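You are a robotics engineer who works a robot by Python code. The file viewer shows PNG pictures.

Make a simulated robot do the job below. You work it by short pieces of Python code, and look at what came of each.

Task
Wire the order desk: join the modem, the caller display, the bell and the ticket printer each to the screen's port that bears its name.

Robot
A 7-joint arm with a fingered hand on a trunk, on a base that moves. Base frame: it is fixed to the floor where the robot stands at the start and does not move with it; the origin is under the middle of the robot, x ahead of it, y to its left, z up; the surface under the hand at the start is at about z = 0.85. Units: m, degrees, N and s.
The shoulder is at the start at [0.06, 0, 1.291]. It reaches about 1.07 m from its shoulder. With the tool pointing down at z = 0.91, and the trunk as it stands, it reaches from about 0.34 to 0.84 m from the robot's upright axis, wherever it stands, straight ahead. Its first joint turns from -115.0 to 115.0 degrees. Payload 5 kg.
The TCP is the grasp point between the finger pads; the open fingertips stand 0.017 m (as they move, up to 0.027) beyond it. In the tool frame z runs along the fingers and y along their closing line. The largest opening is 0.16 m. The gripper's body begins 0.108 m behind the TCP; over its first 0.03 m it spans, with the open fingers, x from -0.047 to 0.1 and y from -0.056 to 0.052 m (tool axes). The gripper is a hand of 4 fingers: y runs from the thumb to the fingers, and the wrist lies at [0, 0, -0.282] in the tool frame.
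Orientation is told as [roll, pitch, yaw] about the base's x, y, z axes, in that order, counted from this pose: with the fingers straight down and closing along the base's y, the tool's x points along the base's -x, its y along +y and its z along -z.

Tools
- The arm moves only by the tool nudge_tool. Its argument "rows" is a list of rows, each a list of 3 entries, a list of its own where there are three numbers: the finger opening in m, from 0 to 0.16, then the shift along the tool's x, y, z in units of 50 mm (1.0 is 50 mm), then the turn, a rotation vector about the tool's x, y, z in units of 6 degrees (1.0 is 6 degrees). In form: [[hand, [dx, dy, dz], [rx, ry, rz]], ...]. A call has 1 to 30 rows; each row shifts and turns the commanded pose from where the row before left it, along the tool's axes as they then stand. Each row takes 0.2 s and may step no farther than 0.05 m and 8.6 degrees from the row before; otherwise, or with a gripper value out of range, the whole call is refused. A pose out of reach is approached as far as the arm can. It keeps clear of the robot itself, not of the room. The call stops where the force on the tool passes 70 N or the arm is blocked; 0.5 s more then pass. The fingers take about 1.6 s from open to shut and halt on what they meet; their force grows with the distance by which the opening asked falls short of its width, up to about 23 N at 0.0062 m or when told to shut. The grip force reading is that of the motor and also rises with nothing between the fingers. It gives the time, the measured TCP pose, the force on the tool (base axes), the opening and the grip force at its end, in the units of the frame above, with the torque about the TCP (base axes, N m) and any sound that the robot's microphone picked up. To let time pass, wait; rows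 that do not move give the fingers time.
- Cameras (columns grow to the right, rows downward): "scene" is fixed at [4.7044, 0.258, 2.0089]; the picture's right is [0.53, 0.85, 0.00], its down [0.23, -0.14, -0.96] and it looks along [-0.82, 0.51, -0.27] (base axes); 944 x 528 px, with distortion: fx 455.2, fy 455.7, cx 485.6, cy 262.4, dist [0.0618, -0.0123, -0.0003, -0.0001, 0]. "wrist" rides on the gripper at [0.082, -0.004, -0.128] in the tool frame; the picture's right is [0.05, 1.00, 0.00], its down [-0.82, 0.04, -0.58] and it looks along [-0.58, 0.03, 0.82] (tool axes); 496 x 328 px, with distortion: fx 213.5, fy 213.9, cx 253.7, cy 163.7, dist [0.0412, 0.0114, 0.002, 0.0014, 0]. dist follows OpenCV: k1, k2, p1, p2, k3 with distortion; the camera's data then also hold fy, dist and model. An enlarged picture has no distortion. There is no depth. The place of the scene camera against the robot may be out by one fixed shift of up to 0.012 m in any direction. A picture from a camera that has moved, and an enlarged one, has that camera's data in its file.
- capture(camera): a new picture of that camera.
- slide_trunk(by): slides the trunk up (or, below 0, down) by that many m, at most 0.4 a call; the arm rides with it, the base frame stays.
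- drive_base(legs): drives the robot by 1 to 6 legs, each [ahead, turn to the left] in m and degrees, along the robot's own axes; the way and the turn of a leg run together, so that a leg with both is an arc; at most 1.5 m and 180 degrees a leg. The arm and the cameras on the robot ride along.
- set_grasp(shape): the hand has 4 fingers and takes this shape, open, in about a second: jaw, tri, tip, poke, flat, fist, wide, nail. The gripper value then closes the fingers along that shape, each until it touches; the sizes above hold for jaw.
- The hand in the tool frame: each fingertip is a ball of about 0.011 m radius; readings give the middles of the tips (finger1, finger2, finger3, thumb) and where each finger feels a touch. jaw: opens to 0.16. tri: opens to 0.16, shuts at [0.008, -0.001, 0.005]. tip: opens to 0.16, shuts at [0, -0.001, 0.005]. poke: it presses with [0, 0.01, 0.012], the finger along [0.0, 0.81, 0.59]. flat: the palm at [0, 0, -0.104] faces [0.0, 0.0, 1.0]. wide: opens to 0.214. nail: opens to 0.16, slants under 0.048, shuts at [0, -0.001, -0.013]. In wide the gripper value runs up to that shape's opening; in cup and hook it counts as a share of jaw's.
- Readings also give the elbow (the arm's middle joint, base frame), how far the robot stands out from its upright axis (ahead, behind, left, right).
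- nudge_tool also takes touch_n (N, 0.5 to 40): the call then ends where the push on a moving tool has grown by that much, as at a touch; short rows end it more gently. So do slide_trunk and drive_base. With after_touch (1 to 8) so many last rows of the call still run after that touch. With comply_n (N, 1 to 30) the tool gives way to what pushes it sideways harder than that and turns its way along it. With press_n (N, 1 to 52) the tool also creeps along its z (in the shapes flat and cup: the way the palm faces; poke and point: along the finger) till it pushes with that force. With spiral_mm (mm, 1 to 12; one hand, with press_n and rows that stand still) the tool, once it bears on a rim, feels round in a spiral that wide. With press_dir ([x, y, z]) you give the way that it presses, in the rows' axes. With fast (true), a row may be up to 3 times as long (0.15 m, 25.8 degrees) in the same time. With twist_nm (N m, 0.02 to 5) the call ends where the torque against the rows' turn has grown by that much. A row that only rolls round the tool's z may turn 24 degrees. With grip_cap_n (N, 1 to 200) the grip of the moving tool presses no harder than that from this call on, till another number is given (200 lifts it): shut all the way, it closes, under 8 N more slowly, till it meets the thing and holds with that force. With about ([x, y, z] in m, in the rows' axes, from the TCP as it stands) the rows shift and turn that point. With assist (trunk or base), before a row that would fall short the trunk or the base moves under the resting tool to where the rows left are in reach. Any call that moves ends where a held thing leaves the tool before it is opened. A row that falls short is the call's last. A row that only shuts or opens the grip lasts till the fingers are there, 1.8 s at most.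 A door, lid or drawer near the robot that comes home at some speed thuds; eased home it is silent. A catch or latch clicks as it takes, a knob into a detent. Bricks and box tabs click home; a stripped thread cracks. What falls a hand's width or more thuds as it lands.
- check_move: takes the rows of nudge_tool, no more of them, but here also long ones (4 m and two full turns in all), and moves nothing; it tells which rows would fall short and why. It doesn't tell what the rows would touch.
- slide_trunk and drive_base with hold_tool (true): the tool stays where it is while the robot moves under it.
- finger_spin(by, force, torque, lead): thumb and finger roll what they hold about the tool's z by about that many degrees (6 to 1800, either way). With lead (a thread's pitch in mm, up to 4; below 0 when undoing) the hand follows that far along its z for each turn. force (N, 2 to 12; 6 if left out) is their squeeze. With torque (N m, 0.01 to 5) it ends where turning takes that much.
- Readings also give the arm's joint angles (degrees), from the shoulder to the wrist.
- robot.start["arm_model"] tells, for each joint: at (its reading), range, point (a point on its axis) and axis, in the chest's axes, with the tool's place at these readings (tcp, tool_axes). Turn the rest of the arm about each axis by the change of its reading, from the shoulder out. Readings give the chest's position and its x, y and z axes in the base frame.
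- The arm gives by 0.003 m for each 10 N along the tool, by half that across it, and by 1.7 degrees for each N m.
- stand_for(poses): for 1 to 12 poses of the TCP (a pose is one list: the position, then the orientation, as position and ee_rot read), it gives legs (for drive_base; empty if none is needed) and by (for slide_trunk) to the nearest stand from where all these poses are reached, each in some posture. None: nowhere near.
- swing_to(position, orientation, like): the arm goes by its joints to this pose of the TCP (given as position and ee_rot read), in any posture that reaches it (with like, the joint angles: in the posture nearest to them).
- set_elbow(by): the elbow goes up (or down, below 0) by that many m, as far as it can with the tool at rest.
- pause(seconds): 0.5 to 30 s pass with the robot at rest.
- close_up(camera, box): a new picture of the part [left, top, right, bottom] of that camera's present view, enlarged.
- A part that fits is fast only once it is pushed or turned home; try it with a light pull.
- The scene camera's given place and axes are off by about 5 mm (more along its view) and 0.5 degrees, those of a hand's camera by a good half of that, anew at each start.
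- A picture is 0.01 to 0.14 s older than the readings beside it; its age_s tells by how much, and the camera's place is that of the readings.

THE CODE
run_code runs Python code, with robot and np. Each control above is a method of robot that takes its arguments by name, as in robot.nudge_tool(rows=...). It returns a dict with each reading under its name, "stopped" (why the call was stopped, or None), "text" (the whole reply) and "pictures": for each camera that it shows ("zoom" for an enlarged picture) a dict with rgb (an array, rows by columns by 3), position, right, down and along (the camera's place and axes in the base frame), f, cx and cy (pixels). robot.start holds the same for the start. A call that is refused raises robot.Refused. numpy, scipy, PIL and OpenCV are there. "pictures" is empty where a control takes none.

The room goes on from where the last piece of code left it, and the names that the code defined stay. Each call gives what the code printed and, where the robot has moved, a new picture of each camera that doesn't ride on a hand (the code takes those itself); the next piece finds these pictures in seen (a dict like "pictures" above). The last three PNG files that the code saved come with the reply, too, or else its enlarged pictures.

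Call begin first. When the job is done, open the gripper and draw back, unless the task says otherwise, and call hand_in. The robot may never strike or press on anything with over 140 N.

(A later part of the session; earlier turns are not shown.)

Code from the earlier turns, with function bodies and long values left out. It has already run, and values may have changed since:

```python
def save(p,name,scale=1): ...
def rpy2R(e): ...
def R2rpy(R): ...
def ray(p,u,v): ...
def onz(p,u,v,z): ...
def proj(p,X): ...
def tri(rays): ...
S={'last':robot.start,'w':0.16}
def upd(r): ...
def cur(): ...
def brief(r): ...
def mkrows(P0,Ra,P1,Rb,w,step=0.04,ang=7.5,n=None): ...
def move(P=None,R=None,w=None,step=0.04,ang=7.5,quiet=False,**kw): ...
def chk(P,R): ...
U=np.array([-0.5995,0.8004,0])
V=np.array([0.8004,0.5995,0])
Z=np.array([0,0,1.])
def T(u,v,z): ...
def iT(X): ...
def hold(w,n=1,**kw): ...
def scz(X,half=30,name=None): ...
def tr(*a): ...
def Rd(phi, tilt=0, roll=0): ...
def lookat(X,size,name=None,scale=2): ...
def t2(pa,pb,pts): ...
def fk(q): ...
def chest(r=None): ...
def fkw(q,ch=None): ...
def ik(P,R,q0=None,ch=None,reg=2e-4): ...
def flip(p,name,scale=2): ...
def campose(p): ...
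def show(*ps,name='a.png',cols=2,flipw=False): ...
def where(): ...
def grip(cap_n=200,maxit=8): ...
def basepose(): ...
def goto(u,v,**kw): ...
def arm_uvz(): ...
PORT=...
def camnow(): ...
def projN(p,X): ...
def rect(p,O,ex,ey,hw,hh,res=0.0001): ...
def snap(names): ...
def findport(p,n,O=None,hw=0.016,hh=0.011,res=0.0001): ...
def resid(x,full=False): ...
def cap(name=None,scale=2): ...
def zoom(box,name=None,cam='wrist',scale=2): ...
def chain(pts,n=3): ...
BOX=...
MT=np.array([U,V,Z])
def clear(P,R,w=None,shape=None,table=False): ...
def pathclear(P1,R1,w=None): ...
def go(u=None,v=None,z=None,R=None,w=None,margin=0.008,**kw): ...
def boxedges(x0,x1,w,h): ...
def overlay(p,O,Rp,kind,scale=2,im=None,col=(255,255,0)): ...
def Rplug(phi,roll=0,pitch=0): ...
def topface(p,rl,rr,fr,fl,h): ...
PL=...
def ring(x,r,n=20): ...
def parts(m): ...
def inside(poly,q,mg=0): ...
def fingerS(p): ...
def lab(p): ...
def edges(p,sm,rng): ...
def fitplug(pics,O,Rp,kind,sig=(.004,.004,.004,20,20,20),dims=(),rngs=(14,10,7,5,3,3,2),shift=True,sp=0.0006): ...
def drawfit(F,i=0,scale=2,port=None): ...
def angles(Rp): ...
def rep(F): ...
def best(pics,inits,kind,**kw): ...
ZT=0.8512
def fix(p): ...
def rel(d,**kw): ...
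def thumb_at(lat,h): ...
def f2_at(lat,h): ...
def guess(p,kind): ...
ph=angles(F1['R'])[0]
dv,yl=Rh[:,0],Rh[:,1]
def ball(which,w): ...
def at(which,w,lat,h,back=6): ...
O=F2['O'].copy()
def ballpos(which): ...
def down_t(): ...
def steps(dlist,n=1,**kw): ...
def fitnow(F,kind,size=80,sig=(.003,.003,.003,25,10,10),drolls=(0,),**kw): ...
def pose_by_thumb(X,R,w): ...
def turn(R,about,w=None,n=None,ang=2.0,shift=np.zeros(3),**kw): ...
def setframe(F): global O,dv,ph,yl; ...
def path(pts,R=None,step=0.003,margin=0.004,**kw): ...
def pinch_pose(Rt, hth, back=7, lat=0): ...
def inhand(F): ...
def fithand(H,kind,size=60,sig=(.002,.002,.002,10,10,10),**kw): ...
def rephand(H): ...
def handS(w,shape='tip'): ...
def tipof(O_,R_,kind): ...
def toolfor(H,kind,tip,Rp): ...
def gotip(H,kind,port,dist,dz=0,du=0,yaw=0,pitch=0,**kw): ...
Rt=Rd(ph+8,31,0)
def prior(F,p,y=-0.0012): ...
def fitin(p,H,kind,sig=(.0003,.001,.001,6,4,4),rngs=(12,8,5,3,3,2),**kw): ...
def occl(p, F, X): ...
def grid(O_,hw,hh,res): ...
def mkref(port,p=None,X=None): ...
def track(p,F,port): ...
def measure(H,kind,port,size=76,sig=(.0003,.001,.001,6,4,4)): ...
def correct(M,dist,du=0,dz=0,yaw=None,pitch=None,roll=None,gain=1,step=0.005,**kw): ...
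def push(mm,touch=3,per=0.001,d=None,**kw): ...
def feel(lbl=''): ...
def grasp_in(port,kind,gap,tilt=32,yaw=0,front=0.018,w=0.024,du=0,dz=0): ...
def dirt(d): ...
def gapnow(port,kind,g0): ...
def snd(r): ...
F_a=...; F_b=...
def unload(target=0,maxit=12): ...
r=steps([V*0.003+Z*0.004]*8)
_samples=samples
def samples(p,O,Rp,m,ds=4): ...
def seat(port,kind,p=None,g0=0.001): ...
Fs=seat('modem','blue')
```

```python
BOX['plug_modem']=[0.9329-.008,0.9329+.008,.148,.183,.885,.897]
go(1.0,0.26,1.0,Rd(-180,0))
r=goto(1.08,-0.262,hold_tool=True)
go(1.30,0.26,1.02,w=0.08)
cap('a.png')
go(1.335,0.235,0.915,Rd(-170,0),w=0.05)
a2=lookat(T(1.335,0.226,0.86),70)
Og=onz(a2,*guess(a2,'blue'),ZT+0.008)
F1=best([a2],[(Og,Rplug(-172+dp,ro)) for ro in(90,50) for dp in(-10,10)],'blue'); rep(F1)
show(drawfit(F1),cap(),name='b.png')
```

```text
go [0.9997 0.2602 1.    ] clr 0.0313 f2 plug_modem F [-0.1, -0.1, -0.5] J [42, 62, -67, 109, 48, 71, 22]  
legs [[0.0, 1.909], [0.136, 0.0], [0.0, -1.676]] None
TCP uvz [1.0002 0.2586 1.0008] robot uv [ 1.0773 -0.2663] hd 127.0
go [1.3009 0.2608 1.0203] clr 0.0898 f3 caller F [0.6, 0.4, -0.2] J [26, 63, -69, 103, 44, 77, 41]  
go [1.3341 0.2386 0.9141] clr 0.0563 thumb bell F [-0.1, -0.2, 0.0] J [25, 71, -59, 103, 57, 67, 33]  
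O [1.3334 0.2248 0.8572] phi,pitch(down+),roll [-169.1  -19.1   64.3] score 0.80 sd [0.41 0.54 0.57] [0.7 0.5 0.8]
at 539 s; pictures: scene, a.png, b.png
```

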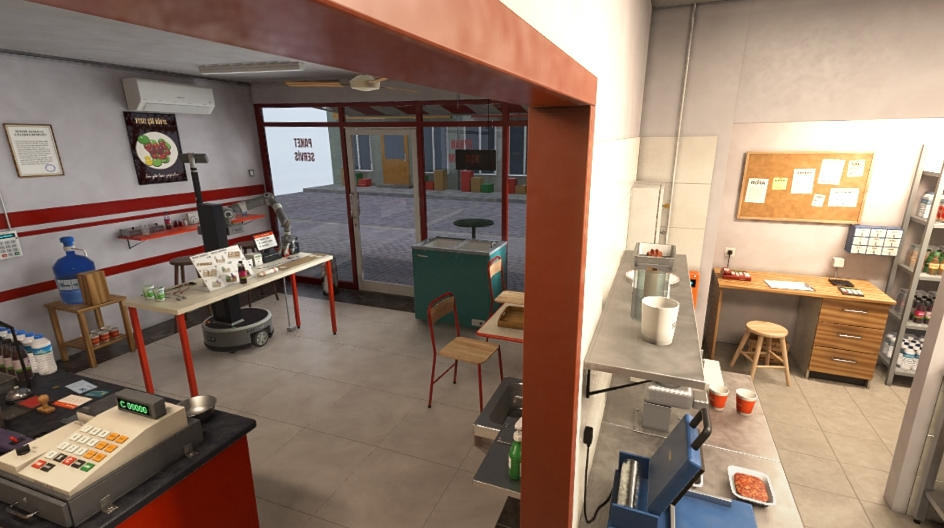

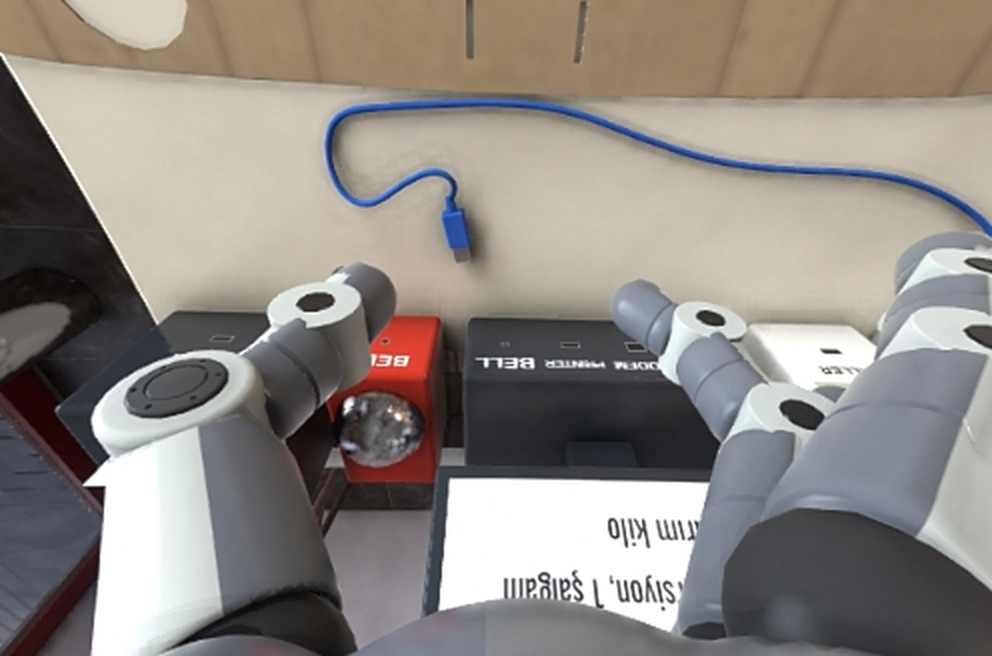

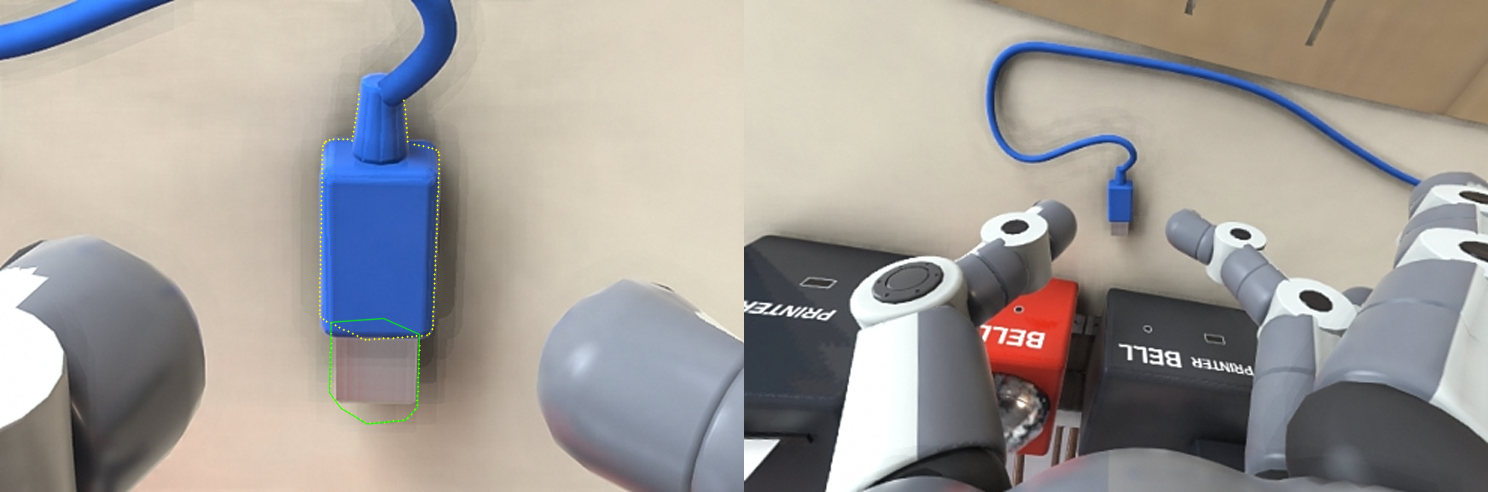

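```python
F1=best([a2],[(Og,Rplug(-172+dp,0)) for dp in(-5,5)],'blue',sig=(.004,.004,.001,5,3,20)); rep(F1)
def approach(F,kind,tilt=30,yaw=8,roll=0,back=6.5,w=0.022,p0=None):
    global Rt
    setframe(F); Rt=Rd(ph+yaw,tilt,roll)
    go(*iT(pinch_pose(Rt,42,back)),Rt,w=w+0.003,margin=0.003,ang=5)
    upd(robot.pause(seconds=0.5)); a3=lookat(O,70)
    G=fitplug(F['pics'][-1:]+[a3],F['O'],F['R'],kind,sig=(.003,.003,.003,10,10,10),rngs=(20,14,10,7,5,3,3,2)); rep(G)
    setframe(G); Rt=Rd(ph+yaw,tilt,roll); return G
def descend(G,kind,back=6.5,w=0.022,hmin=11,touch=3):
    hold(w,2)
    go(*iT(pinch_pose(Rt,21,back)),Rt,margin=0.002,step=0.008)
    r=path([pinch_pose(Rt,hmin,back)],step=0.001,touch_n=touch,margin=0.0); print((r['stopped'] or '')[:20],r['contact_force'],r.get('touch'),ballpos('t'),ballpos('f'))
    return r
def close(G,kind,cap_n,wc=0.009,y=-0.0012):
    r=hold(wc,6,grip_cap_n=cap_n); print('w',r['width'],'g',r['gripper_force'],r.get('touch'),r['contact_force'])
    P,R=cur(); p=lookat(G['O'],66); H0=prior(G,p,y); A=fitin(p,H0,kind,sig=(.0004,.001,.001,6,4,5)); rephand(inhand(A)); return A
def refit(H,kind,**kw):
    P,R=cur(); p=lookat(P+R@H[0],66); A=fitin(p,H,kind,**kw); rephand(inhand(A)); return A
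G3=approach(F1,'blue',tilt=28,yaw=4,roll=-1.5,back=4)
descend(G3,'blue',back=4,touch=4)
r=steps([-Z*0.0005]*2); print(r['contact_force'])
A=close(G3,'blue',5); H=inhand(A)
r=rel(Z*0.008,step=0.003); B=refit(H,'blue'); r=upd(robot.pause(seconds=5)); B2=refit(H,'blue'); print(r['width'],r.get('touch'))
show(drawfit(G3,1),drawfit(A),drawfit(B),drawfit(B2))
```

```text
O [1.3332 0.2248 0.858 ] phi,pitch(down+),roll [-168.5    1.8   -0.6] score 0.94 sd [0.24 0.05 0.46] [0.8 0.7 0.1]
go [1.3347 0.2281 0.8949] clr 0.0575 thumb bell F [1.0, 0.2, 0.4] J [42, 79, -51, 72, 22, 100, 34]  
O [1.3329 0.2244 0.8566] phi,pitch(down+),roll [-168.5   -0.8    0.2] score 0.88 sd [0.48 0.42 0.49] [0.3 0.2 0.1]
go [1.337  0.2305 0.877 ] clr 0.0596 thumb bell F [0.1, 0.6, 0.2] J [43, 82, -50, 70, 23, 100, 35]  
stopped in row 11: t [-0.2, -0.1, 1.9] [None, [0.0057, 0.0189, 0.018], None, None] [-22.6  15.3   2.7] [22.2 12.7  5.1]
[0.7, -1.0, 2.6]
w 0.0149 g 5.2 [None, [0.0015, 0.0071, 0.0066], None, [0.0029, -0.0104, 0.0084]] [1.9, -0.2, 3.7]
in hand [ 1.1 -0.  13.2] roll,pitch,yaw vs 36deg [ 5.2 -8.6 -1.8]
in hand [ 1.1 -0.  13. ] roll,pitch,yaw vs 36deg [ 5.4 -8.4 -1.8]
in hand [ 1.2 -0.  13. ] roll,pitch,yaw vs 36deg [ 5.2 -8.5 -1.8]
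0.0148 [None, [0.0008, 0.0075, 0.0065], None, [0.0025, -0.0087, 0.0079]]
at 554 s; pictures: scene, a.png
```

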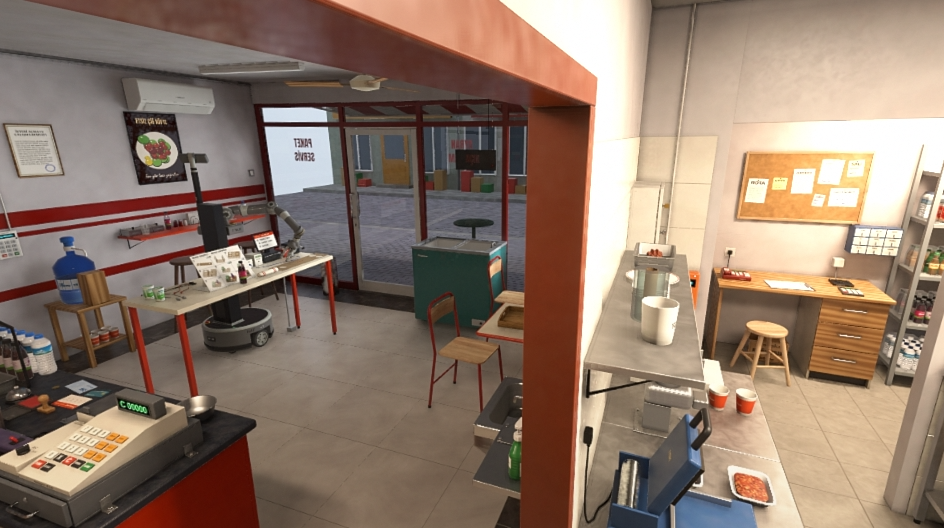

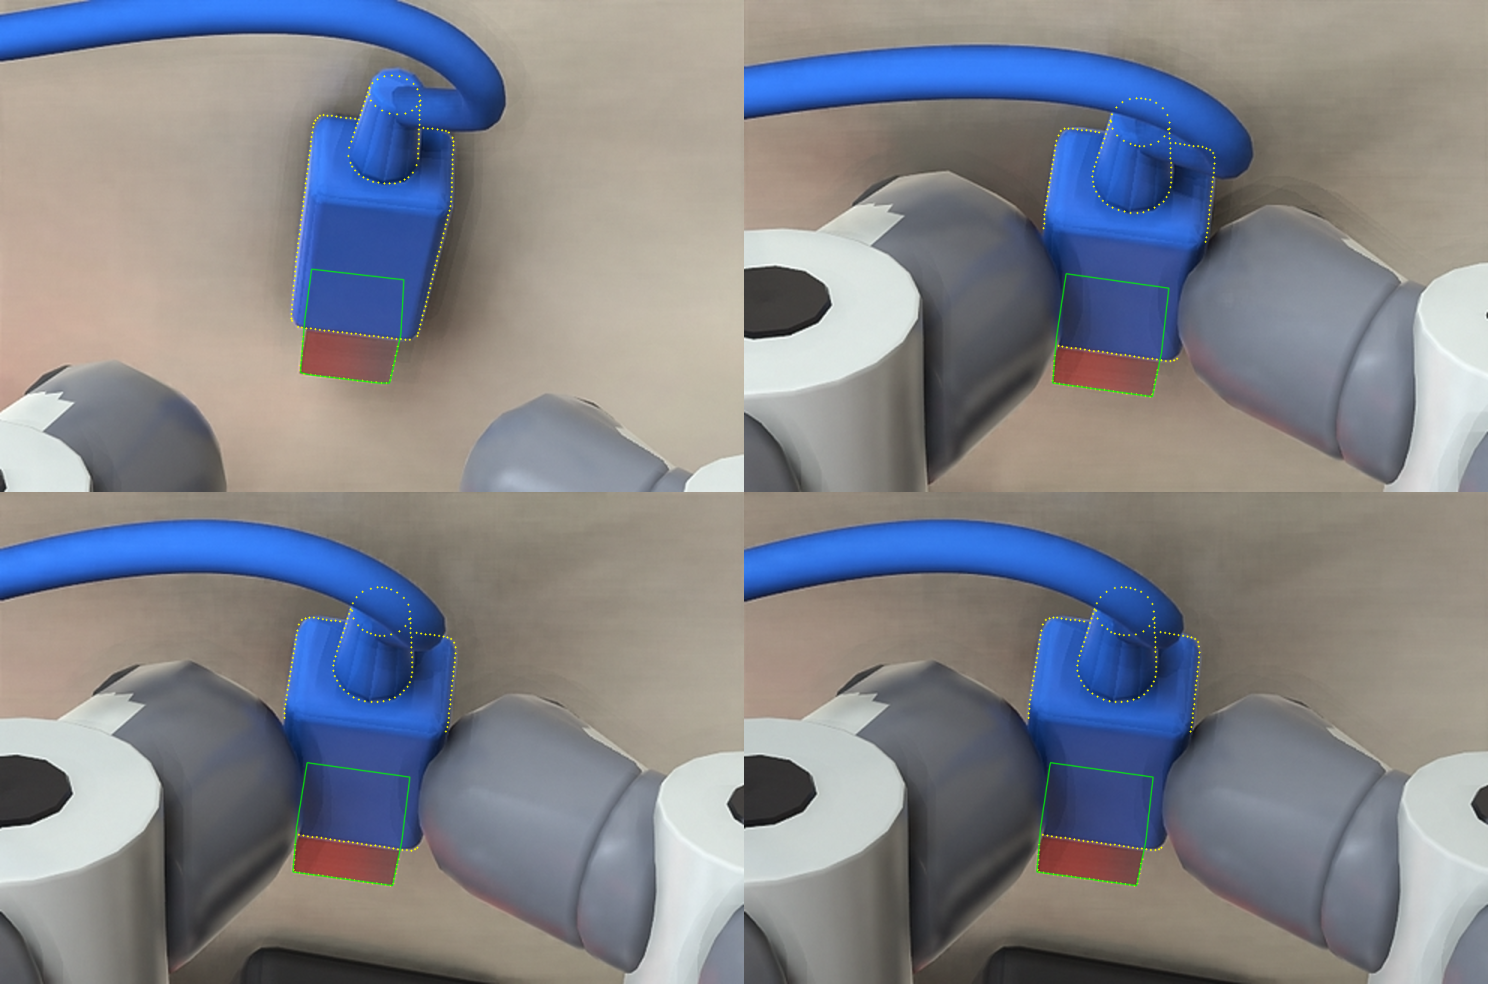

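```python
H=inhand(B2); print(S['last']['fingertips'])
def gonose(H,kind,u,v,h,phi,pitch,roll=0,**kw):
    P,R=toolfor(H,kind,T(u,v,ZT+h),Rplug(phi,roll,pitch)); return go(*iT(P),R,**kw)
gonose(H,'blue',1.32,0.205,0.06,-175,0,step=0.012,ang=4)
gonose(H,'blue',1.27,0.20,0.07,-185,-5,step=0.012,ang=4)
B=refit(H,'blue'); s1=scz(T(1.27,0.22,0.89),12)
gonose(H,'blue',1.27,0.20,0.012,-185,17,step=0.012,ang=4)
r=steps([-Z*0.001]*8,touch_n=1.5); print(r['stopped'])
B2=refit(H,'blue'); rep(B2)
hold(0.022,4); upd(robot.pause(seconds=1))
G=fitnow(B2,'blue',sig=(.003,.003,.003,10,15,10),rngs=(25,18,12,8,5,3,2)); rep(G)
show(drawfit(B),s1,drawfit(G),scz(T(1.27,0.22,0.89),12))
```

```text
[[0.031, 0.1049, -0.0009], [0.0002, 0.0161, 0.0044], [-0.0302, 0.0995, 0.0027], [0.0001, -0.019, 0.0039]]
go [1.3292 0.2321 0.8945] clr 0.0593 f3 sbase F [0.6, -0.2, -0.6] J [44, 79, -50, 73, 23, 101, 34] STOP stopped in row 4: the held thing left the tool; the commanded pose is  SHORT 0.0298 4.9
go [1.2655 0.2296 0.932 ] clr 0.0386 f3 sbase F [-0.1, 0.7, -0.3] J [52, 75, -50, 76, 20, 108, 34]  
in hand [ 0.4 -0.6 11.7] roll,pitch,yaw vs 36deg [  4.7 -10.8   0.3]
go [1.268  0.2249 0.8823] clr 0.0354 f3 sbase F [0.5, 0.4, 0.9] J [38, 73, -56, 100, 51, 78, 33]  
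None
in hand [ 1.2  0.1 13. ] roll,pitch,yaw vs 36deg [ 4.8 -9.2 -1.6]
O [1.2679 0.2238 0.8611] phi,pitch(down+),roll [175.1  16.   -0.4] score 0.05 sd [0.29 0.46 0.47] [3.6 1.7 2.1]
O [1.2646 0.2179 0.8665] phi,pitch(down+),roll [169.   53.5 -14.2] score 0.08 sd [2.42 0.62 1.6 ] [4.4 2.9 3.2]
at 563 s; pictures: scene, a.png
```

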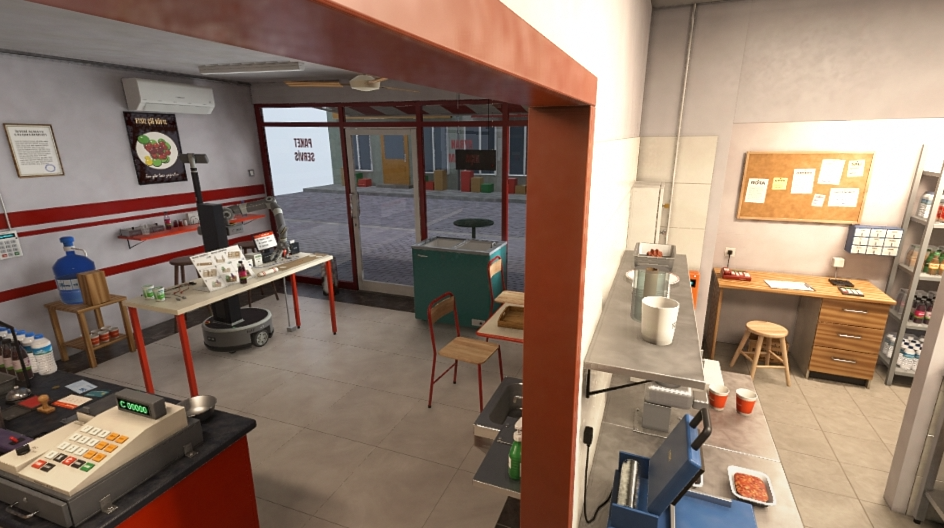

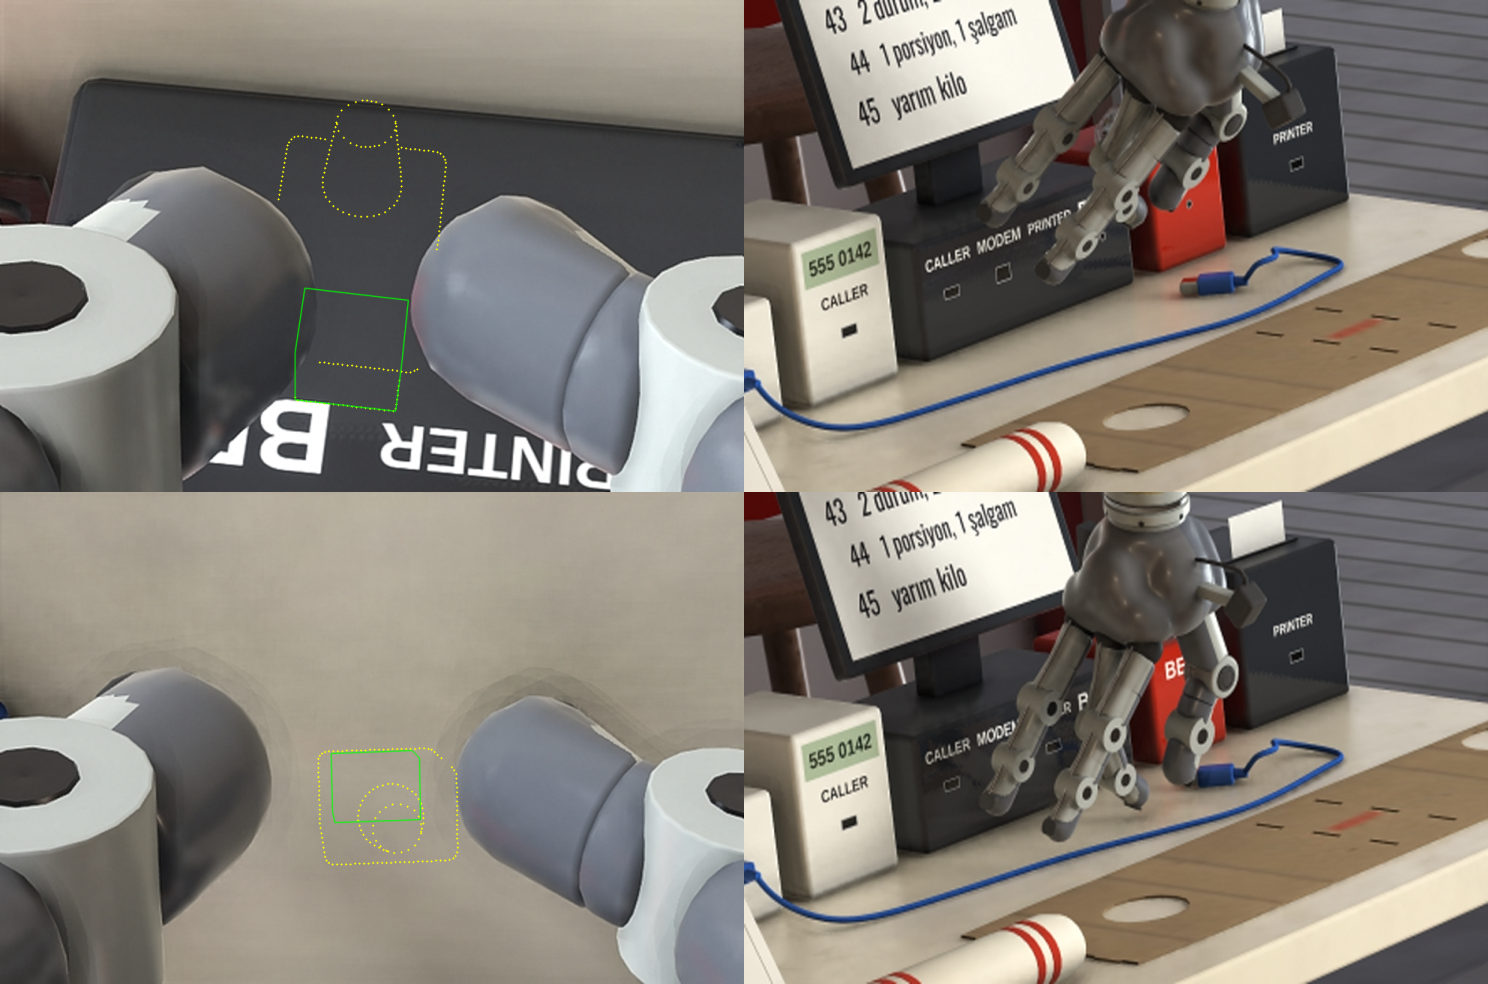

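```python
_go=go
def go(*a,**k):
    r=_go(*a,**k)
    if r['stopped'] and 'left the tool' in r['stopped']: raise Exception('plug lost')
    return r
go(z=0.93)
go(1.33,0.245,0.96,Rd(-170,0))
r=upd(robot.set_grasp(shape='nail')); r=hold(0.03,4); print(r['fingertips'])
go(1.333,0.235,0.90)
def look(Og,kind,phis,rolls=(0,90),size=70,pitches=(0,),col=None):
    upd(robot.pause(seconds=0.5)); p=lookat(Og,size)
    Og=onz(p,*guess(p,col or kind),ZT+0.007)
    F=best([p],[(Og,Rplug(a,ro,pi)) for ro in rolls for a in phis for pi in pitches],kind,sig=(.004,.004,.002,20,12,20)); rep(F); return F
F1=look(T(1.333,0.225,0.858),'blue',(-180,-165))
show(drawfit(F1),cap())
```

```text
go [1.2677 0.2276 0.9297] clr 0.0358 f3 sbase F [-0.6, 0.1, -0.2] J [37, 68, -58, 101, 46, 80, 33]  
go [1.3296 0.2431 0.9617] clr 0.0444 f3 sbase F [0.8, -0.4, 0.4] J [24, 67, -63, 104, 51, 71, 33]  
[[0.0305, 0.1253, -0.0158], [-0.0002, 0.0264, -0.0121], [-0.0301, 0.1254, -0.0149], [0.0001, -0.0278, -0.0133]]
go [1.3318 0.2369 0.9007] clr 0.0505 f3 sbase F [0.2, 0.9, 0.6] J [26, 72, -58, 103, 58, 66, 33]  
O [1.3309 0.2214 0.8574] phi,pitch(down+),roll [-142.7    1.6   -0.4] score 0.90 sd [0.31 0.04 0.54] [0.7 0.6 0.2]
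at 570 s; pictures: scene, a.png
```

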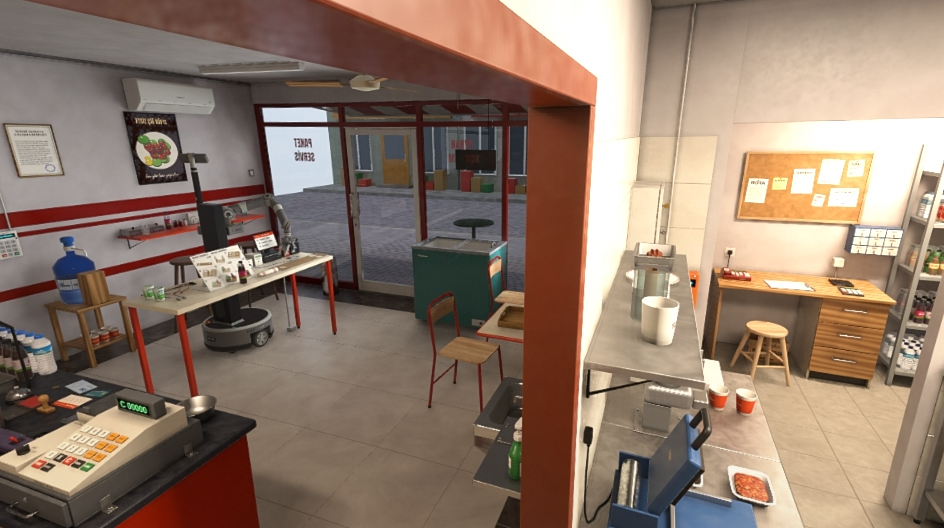

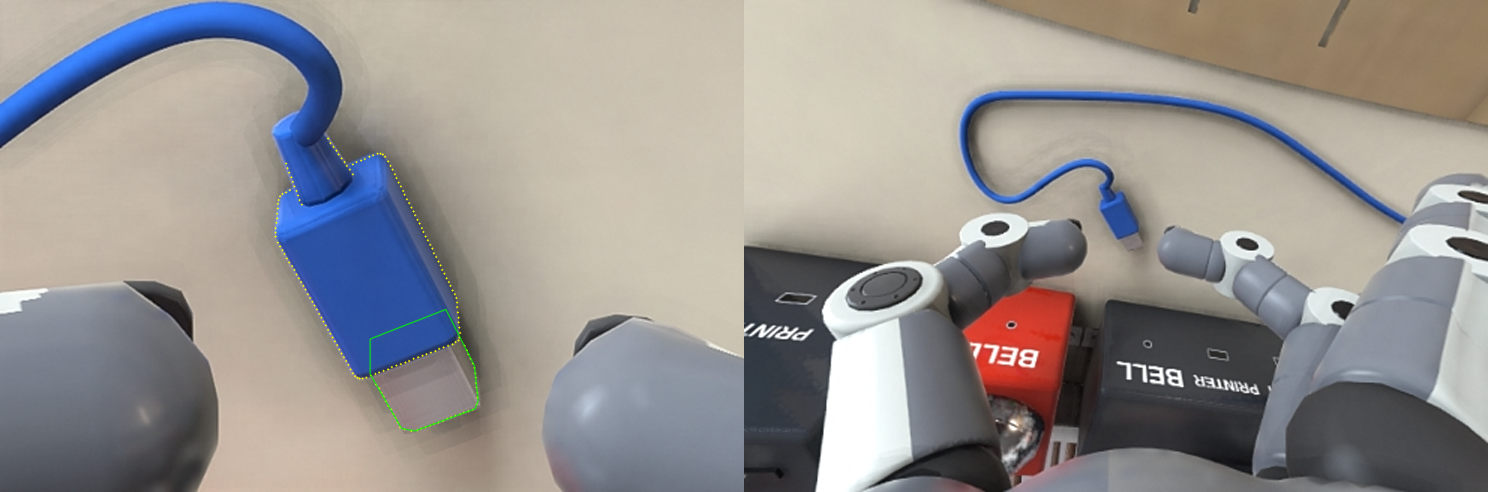

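```python
_handS1=handS
def handS(w,shape='tip'):
    if shape!='nail': return _handS1(w,shape)
    d=_handS1(w,'tip'); h=w/2
    d['thumb']=np.array(chain([(0,-h-.013,-.013,.013),(0,-h-.045,-.02,.015),(0,-h*.5-.078,-.05,.017),(0,-.04,-.115,.018)]))
    d['f2']=np.array(chain([(0,h+.011,-.012,.011),(0,h+.04,-.02,.012),(0,h*.6+.06,-.05,.013),(0,.03,-.11,.013)])); return d
def nailpick(F,kind,back=3,w=0.026,yaw=0,cap_n=5):
    setframe(F); Rt=Rd(ph+yaw,0); Q=O-dv*back/1000+Rt[:,1]*0.001
    go(*iT(Q)[:2],0.88,Rt,w=w,margin=0.003); go(z=0.858,step=0.008,margin=0.003,touch_n=3)
    r=steps([-Z*0.001]*10,touch_n=2.5); print((r['stopped'] or '')[:20],iT(cur()[0]),r['contact_force'],r.get('touch'),ballpos('t'),ballpos('f'))
    a=lookat(O,66)
    r=hold(0.0,8,grip_cap_n=cap_n,press_n=3); print('w',r['width'],'g',r['gripper_force'],r.get('touch'),r['fingertips'],r['contact_force'],ballpos('t'),ballpos('f'))
    p=lookat(O,66); A=fitplug([p],O,F['R'],kind,sig=(.002,.002,.001,6,4,8)); rep(A); return A,a
A,a=nailpick(F1,'blue'); H=inhand(A); print(H[0])
r=steps([Z*0.004]*3); print(r['stopped'],r['width'],r.get('touch'),r['fingertips'])
B=fitin(lookat(O+Z*0.012,66),H,'blue',sig=(.001,.001,.001,6,4,4)); print(inhand(B)[0],angles(B['R']))
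show(a,drawfit(A),drawfit(B),scz(O,12))
```

```text
go [1.3319 0.2208 0.8778] clr 0.0071 thumb bell F [-0.5, 0.2, 1.1] J [28, 70, -53, 105, 60, 59, 7]  
go [1.3329 0.2208 0.8587] clr 0.0042 thumb bell F [-0.1, 0.7, 0.5] J [29, 72, -51, 104, 62, 58, 7]  
 [1.3321 0.221  0.8488] [-0.1, -0.6, 1.1] None [-27.4  11.3   0.2] [21.8  9.5  0.5]
w 0.0115 g 4.6 [[0.0295, 0.1115, 0.0038], [0.0003, 0.0058, -0.0122], None, [0.0, -0.0095, -0.0131]] [[0.0301, 0.1126, -0.0047], [0.0004, 0.0152, -0.0124], [-0.03, 0.1152, -0.0056], [-0.0002, -0.0199, -0.0141]] [2.8, -0.6, 5.0] [-18.2  16.3  -0.5] [17.  15.3 -0.1]
O [1.3304 0.2205 0.8613] phi,pitch(down+),roll [-142.5   -2.     1.4] score 0.97 sd [0.23 0.03 0.34] [0.5 1.1 0.1]
[-0.0003 -0.0013 -0.0078]
None 0.0115 [None, [-0.0003, 0.0062, -0.0118], None, [0.0, -0.0103, -0.0124]] [[0.0299, 0.1105, -0.0033], [0.0004, 0.0152, -0.0124], [-0.0299, 0.1097, -0.0034], [-0.0002, -0.0199, -0.0141]]
[-0.     -0.0013 -0.0083] [-142.5    1.1    0.1]
at 579 s; pictures: scene, a.png
```

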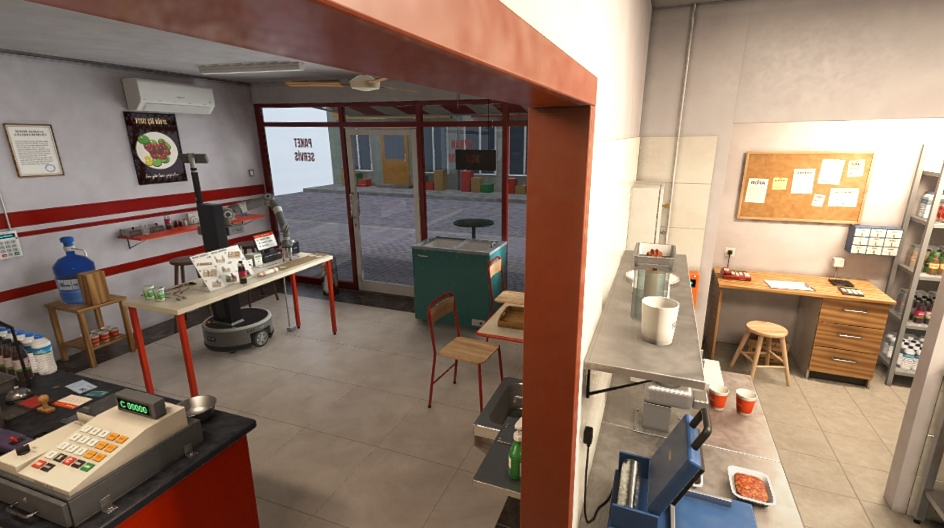

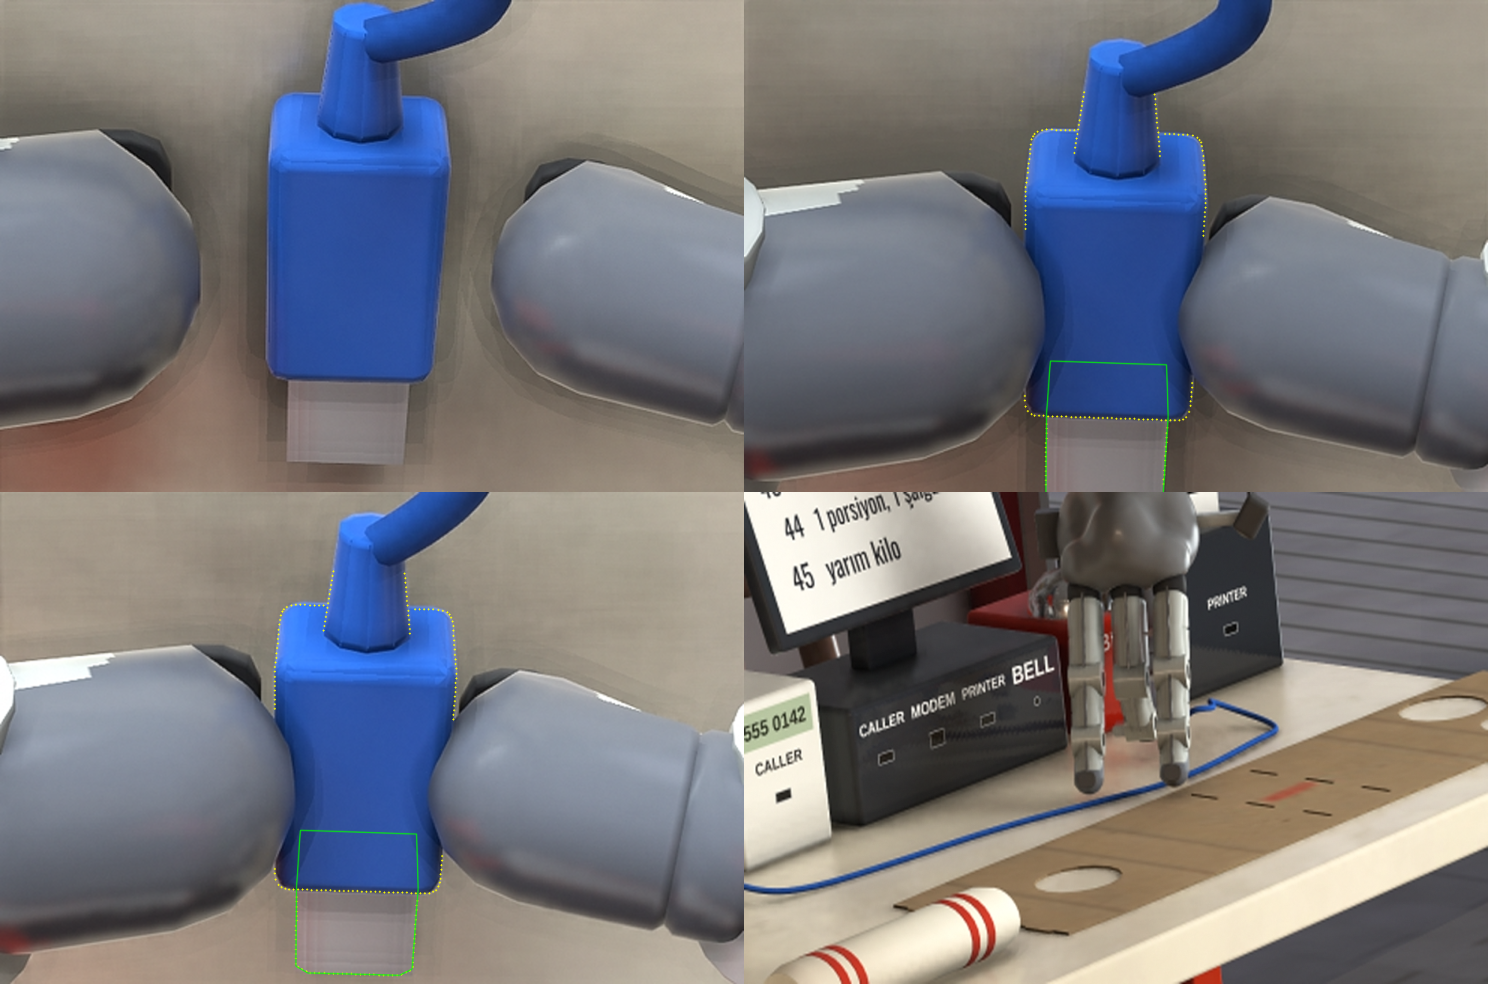

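```python
H=inhand(B)
r=hold(0.0,3,grip_cap_n=8)
go(1.32,0.25,0.93,step=0.008); print(S['last']['width'])
go(1.27,0.28,1.05,Rd(-165,0),step=0.012,ang=4); print(S['last']['width'],S['last'].get('touch'))
upd(robot.pause(seconds=2))
P,R=cur(); B=fitin(lookat(P+R@H[0],90),H,'blue',sig=(.001,.001,.001,6,4,4)); print(inhand(B)[0],angles(B['R']))
show(drawfit(B),cap(),scz(T(1.27,0.28,1.0),10),scz(T(1.2,0.28,0.95),25))
```

```text
go [1.3221 0.2492 0.9311] clr 0.0114 thumb bell F [0.5, 0.6, -0.3] J [29, 65, -56, 103, 52, 63, 8]  
0.0108
go [1.2696 0.2802 1.0502] clr 0.0437 thumb bell F [0.1, 0.4, -0.3] J [31, 59, -68, 100, 39, 78, 24]  
0.0108 [None, [0.0002, 0.006, -0.0118], None, [0.0002, -0.0104, -0.013]]
[ 0.0001 -0.0012 -0.0084] [-164.2    0.5   -0.2]
at 587 s; pictures: scene, a.png
```

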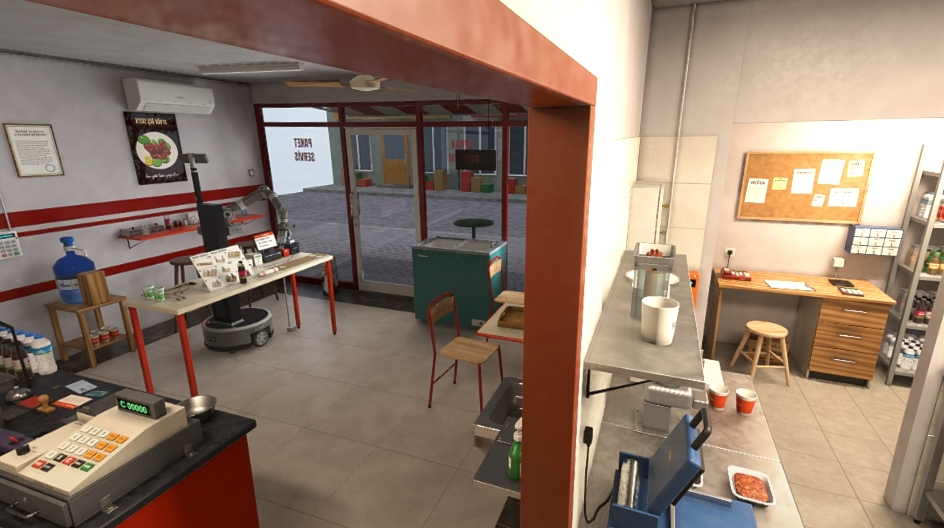

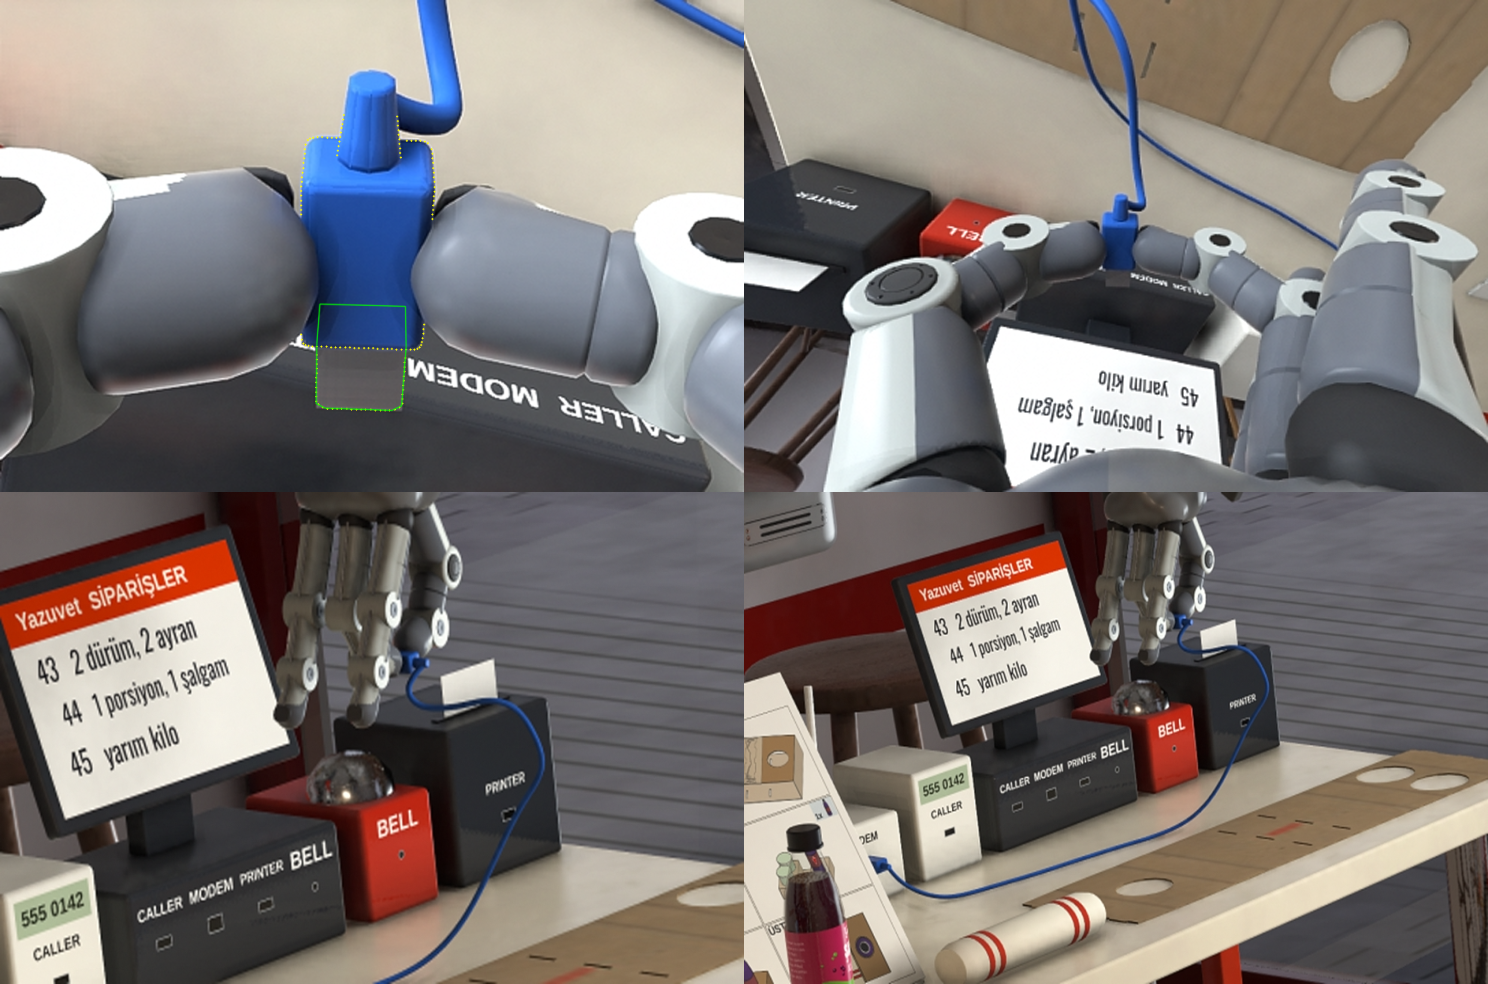

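```python
go(1.36,0.40,1.08,Rd(-155,0),step=0.015,ang=4)
go(1.38,0.41,1.02,step=0.015)
s1=scz(T(1.25,0.3,0.93),20)
gonose(H,'blue',1.31,0.29,0.08,-155,8,step=0.012,ang=4)
gonose(H,'blue',1.28,0.225,0.02,-155,18,roll=4,step=0.01,ang=4)
P,R=cur(); B=fitin(lookat(P+R@H[0],90),H,'blue',sig=(.001,.001,.001,6,4,4)); print(inhand(B)[0],angles(B['R']),S['last']['contact_force'],S['last'].get('touch'))
show(s1,scz(T(1.25,0.3,0.93),14),drawfit(B),cap())
```

```text
go [1.3589 0.4025 1.0802] clr 0.152 thumb bell F [0.1, 0.2, -0.3] J [43, 68, -63, 64, 29, 93, 29]  
go [1.3814 0.4082 1.0216] clr 0.2296 thumb printer F [0.0, 0.0, 0.1] J [44, 73, -61, 61, 34, 89, 33]  
go [1.3173 0.313  0.9238] clr 0.1098 thumb bell F [-0.4, 0.3, -0.8] J [34, 69, -56, 97, 60, 62, 17]  
go [1.2899 0.25   0.872 ] clr 0.0309 palm scr2 F [-0.6, -0.6, 0.2] J [28, 69, -51, 117, 97, 45, -8]  
[-0.     -0.0013 -0.0082] [-155.1   17.8    4.3] [-0.6, -0.6, 0.2] [None, [-0.0002, 0.0066, -0.0112], None, [0.0009, -0.0093, -0.0128]]
at 597 s; pictures: scene, a.png
```

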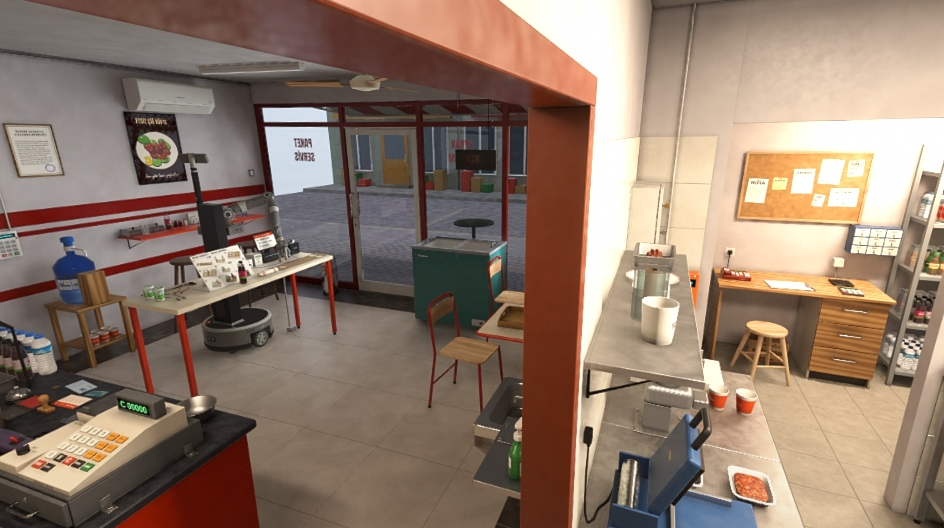

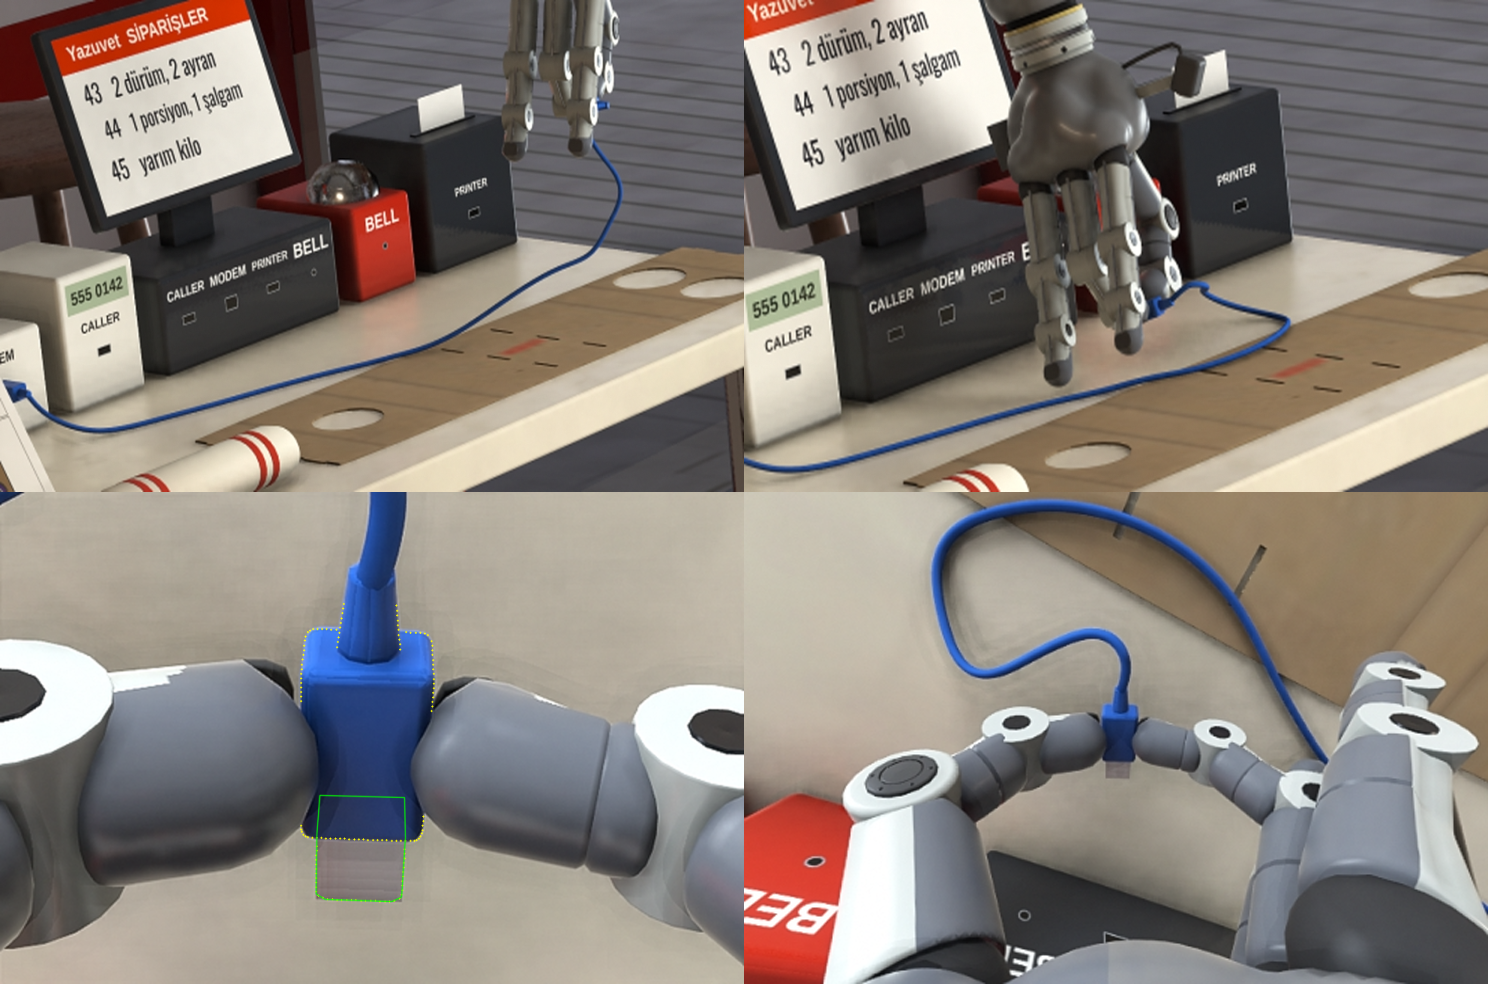

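```python
print(iT(tipof(B['O'],B['R'],'blue')))
r=steps([-Z*0.0015]*9); print(r['contact_force'],r.get('touch'),r['fingertips'])
P,R=cur(); B=fitin(lookat(P+R@H[0],90),H,'blue',sig=(.001,.001,.001,6,4,4)); rep(B); print(iT(tipof(B['O'],B['R'],'blue')))
r=hold(0.022,5); upd(robot.pause(seconds=1))
G=best([lookat(B['O'],80)],[(B['O']-Z*dz,Rplug(-155,0,pi)) for dz,pi in((0,18),(0.004,8),(0.007,0))],'blue',sig=(.003,.003,.002,10,12,10)); rep(G)
show(drawfit(B),drawfit(G))
```

```text
[1.2807 0.2254 0.871 ]
[-0.2, 0.6, 3.2] [None, [-0.0001, 0.0057, -0.0115], [-0.0332, 0.1024, 0.0108], [0.0002, -0.0097, -0.0127]] [[0.0297, 0.1082, -0.0008], [0.0004, 0.0152, -0.0124], [-0.0299, 0.1036, 0.0009], [-0.0002, -0.0199, -0.0141]]
O [1.2925 0.2477 0.8679] phi,pitch(down+),roll [-154.7   17.4    5. ] score 0.87 sd [0.24 0.05 0.34] [0.6 0.4 0.2]
[1.2823 0.2261 0.8604]
O [1.2935 0.2465 0.8721] phi,pitch(down+),roll [-157.    29.3  -30.7] score 0.34 sd [0.45 0.08 0.63] [1.3 0.8 0.4]
at 602 s; pictures: scene, a.png
```

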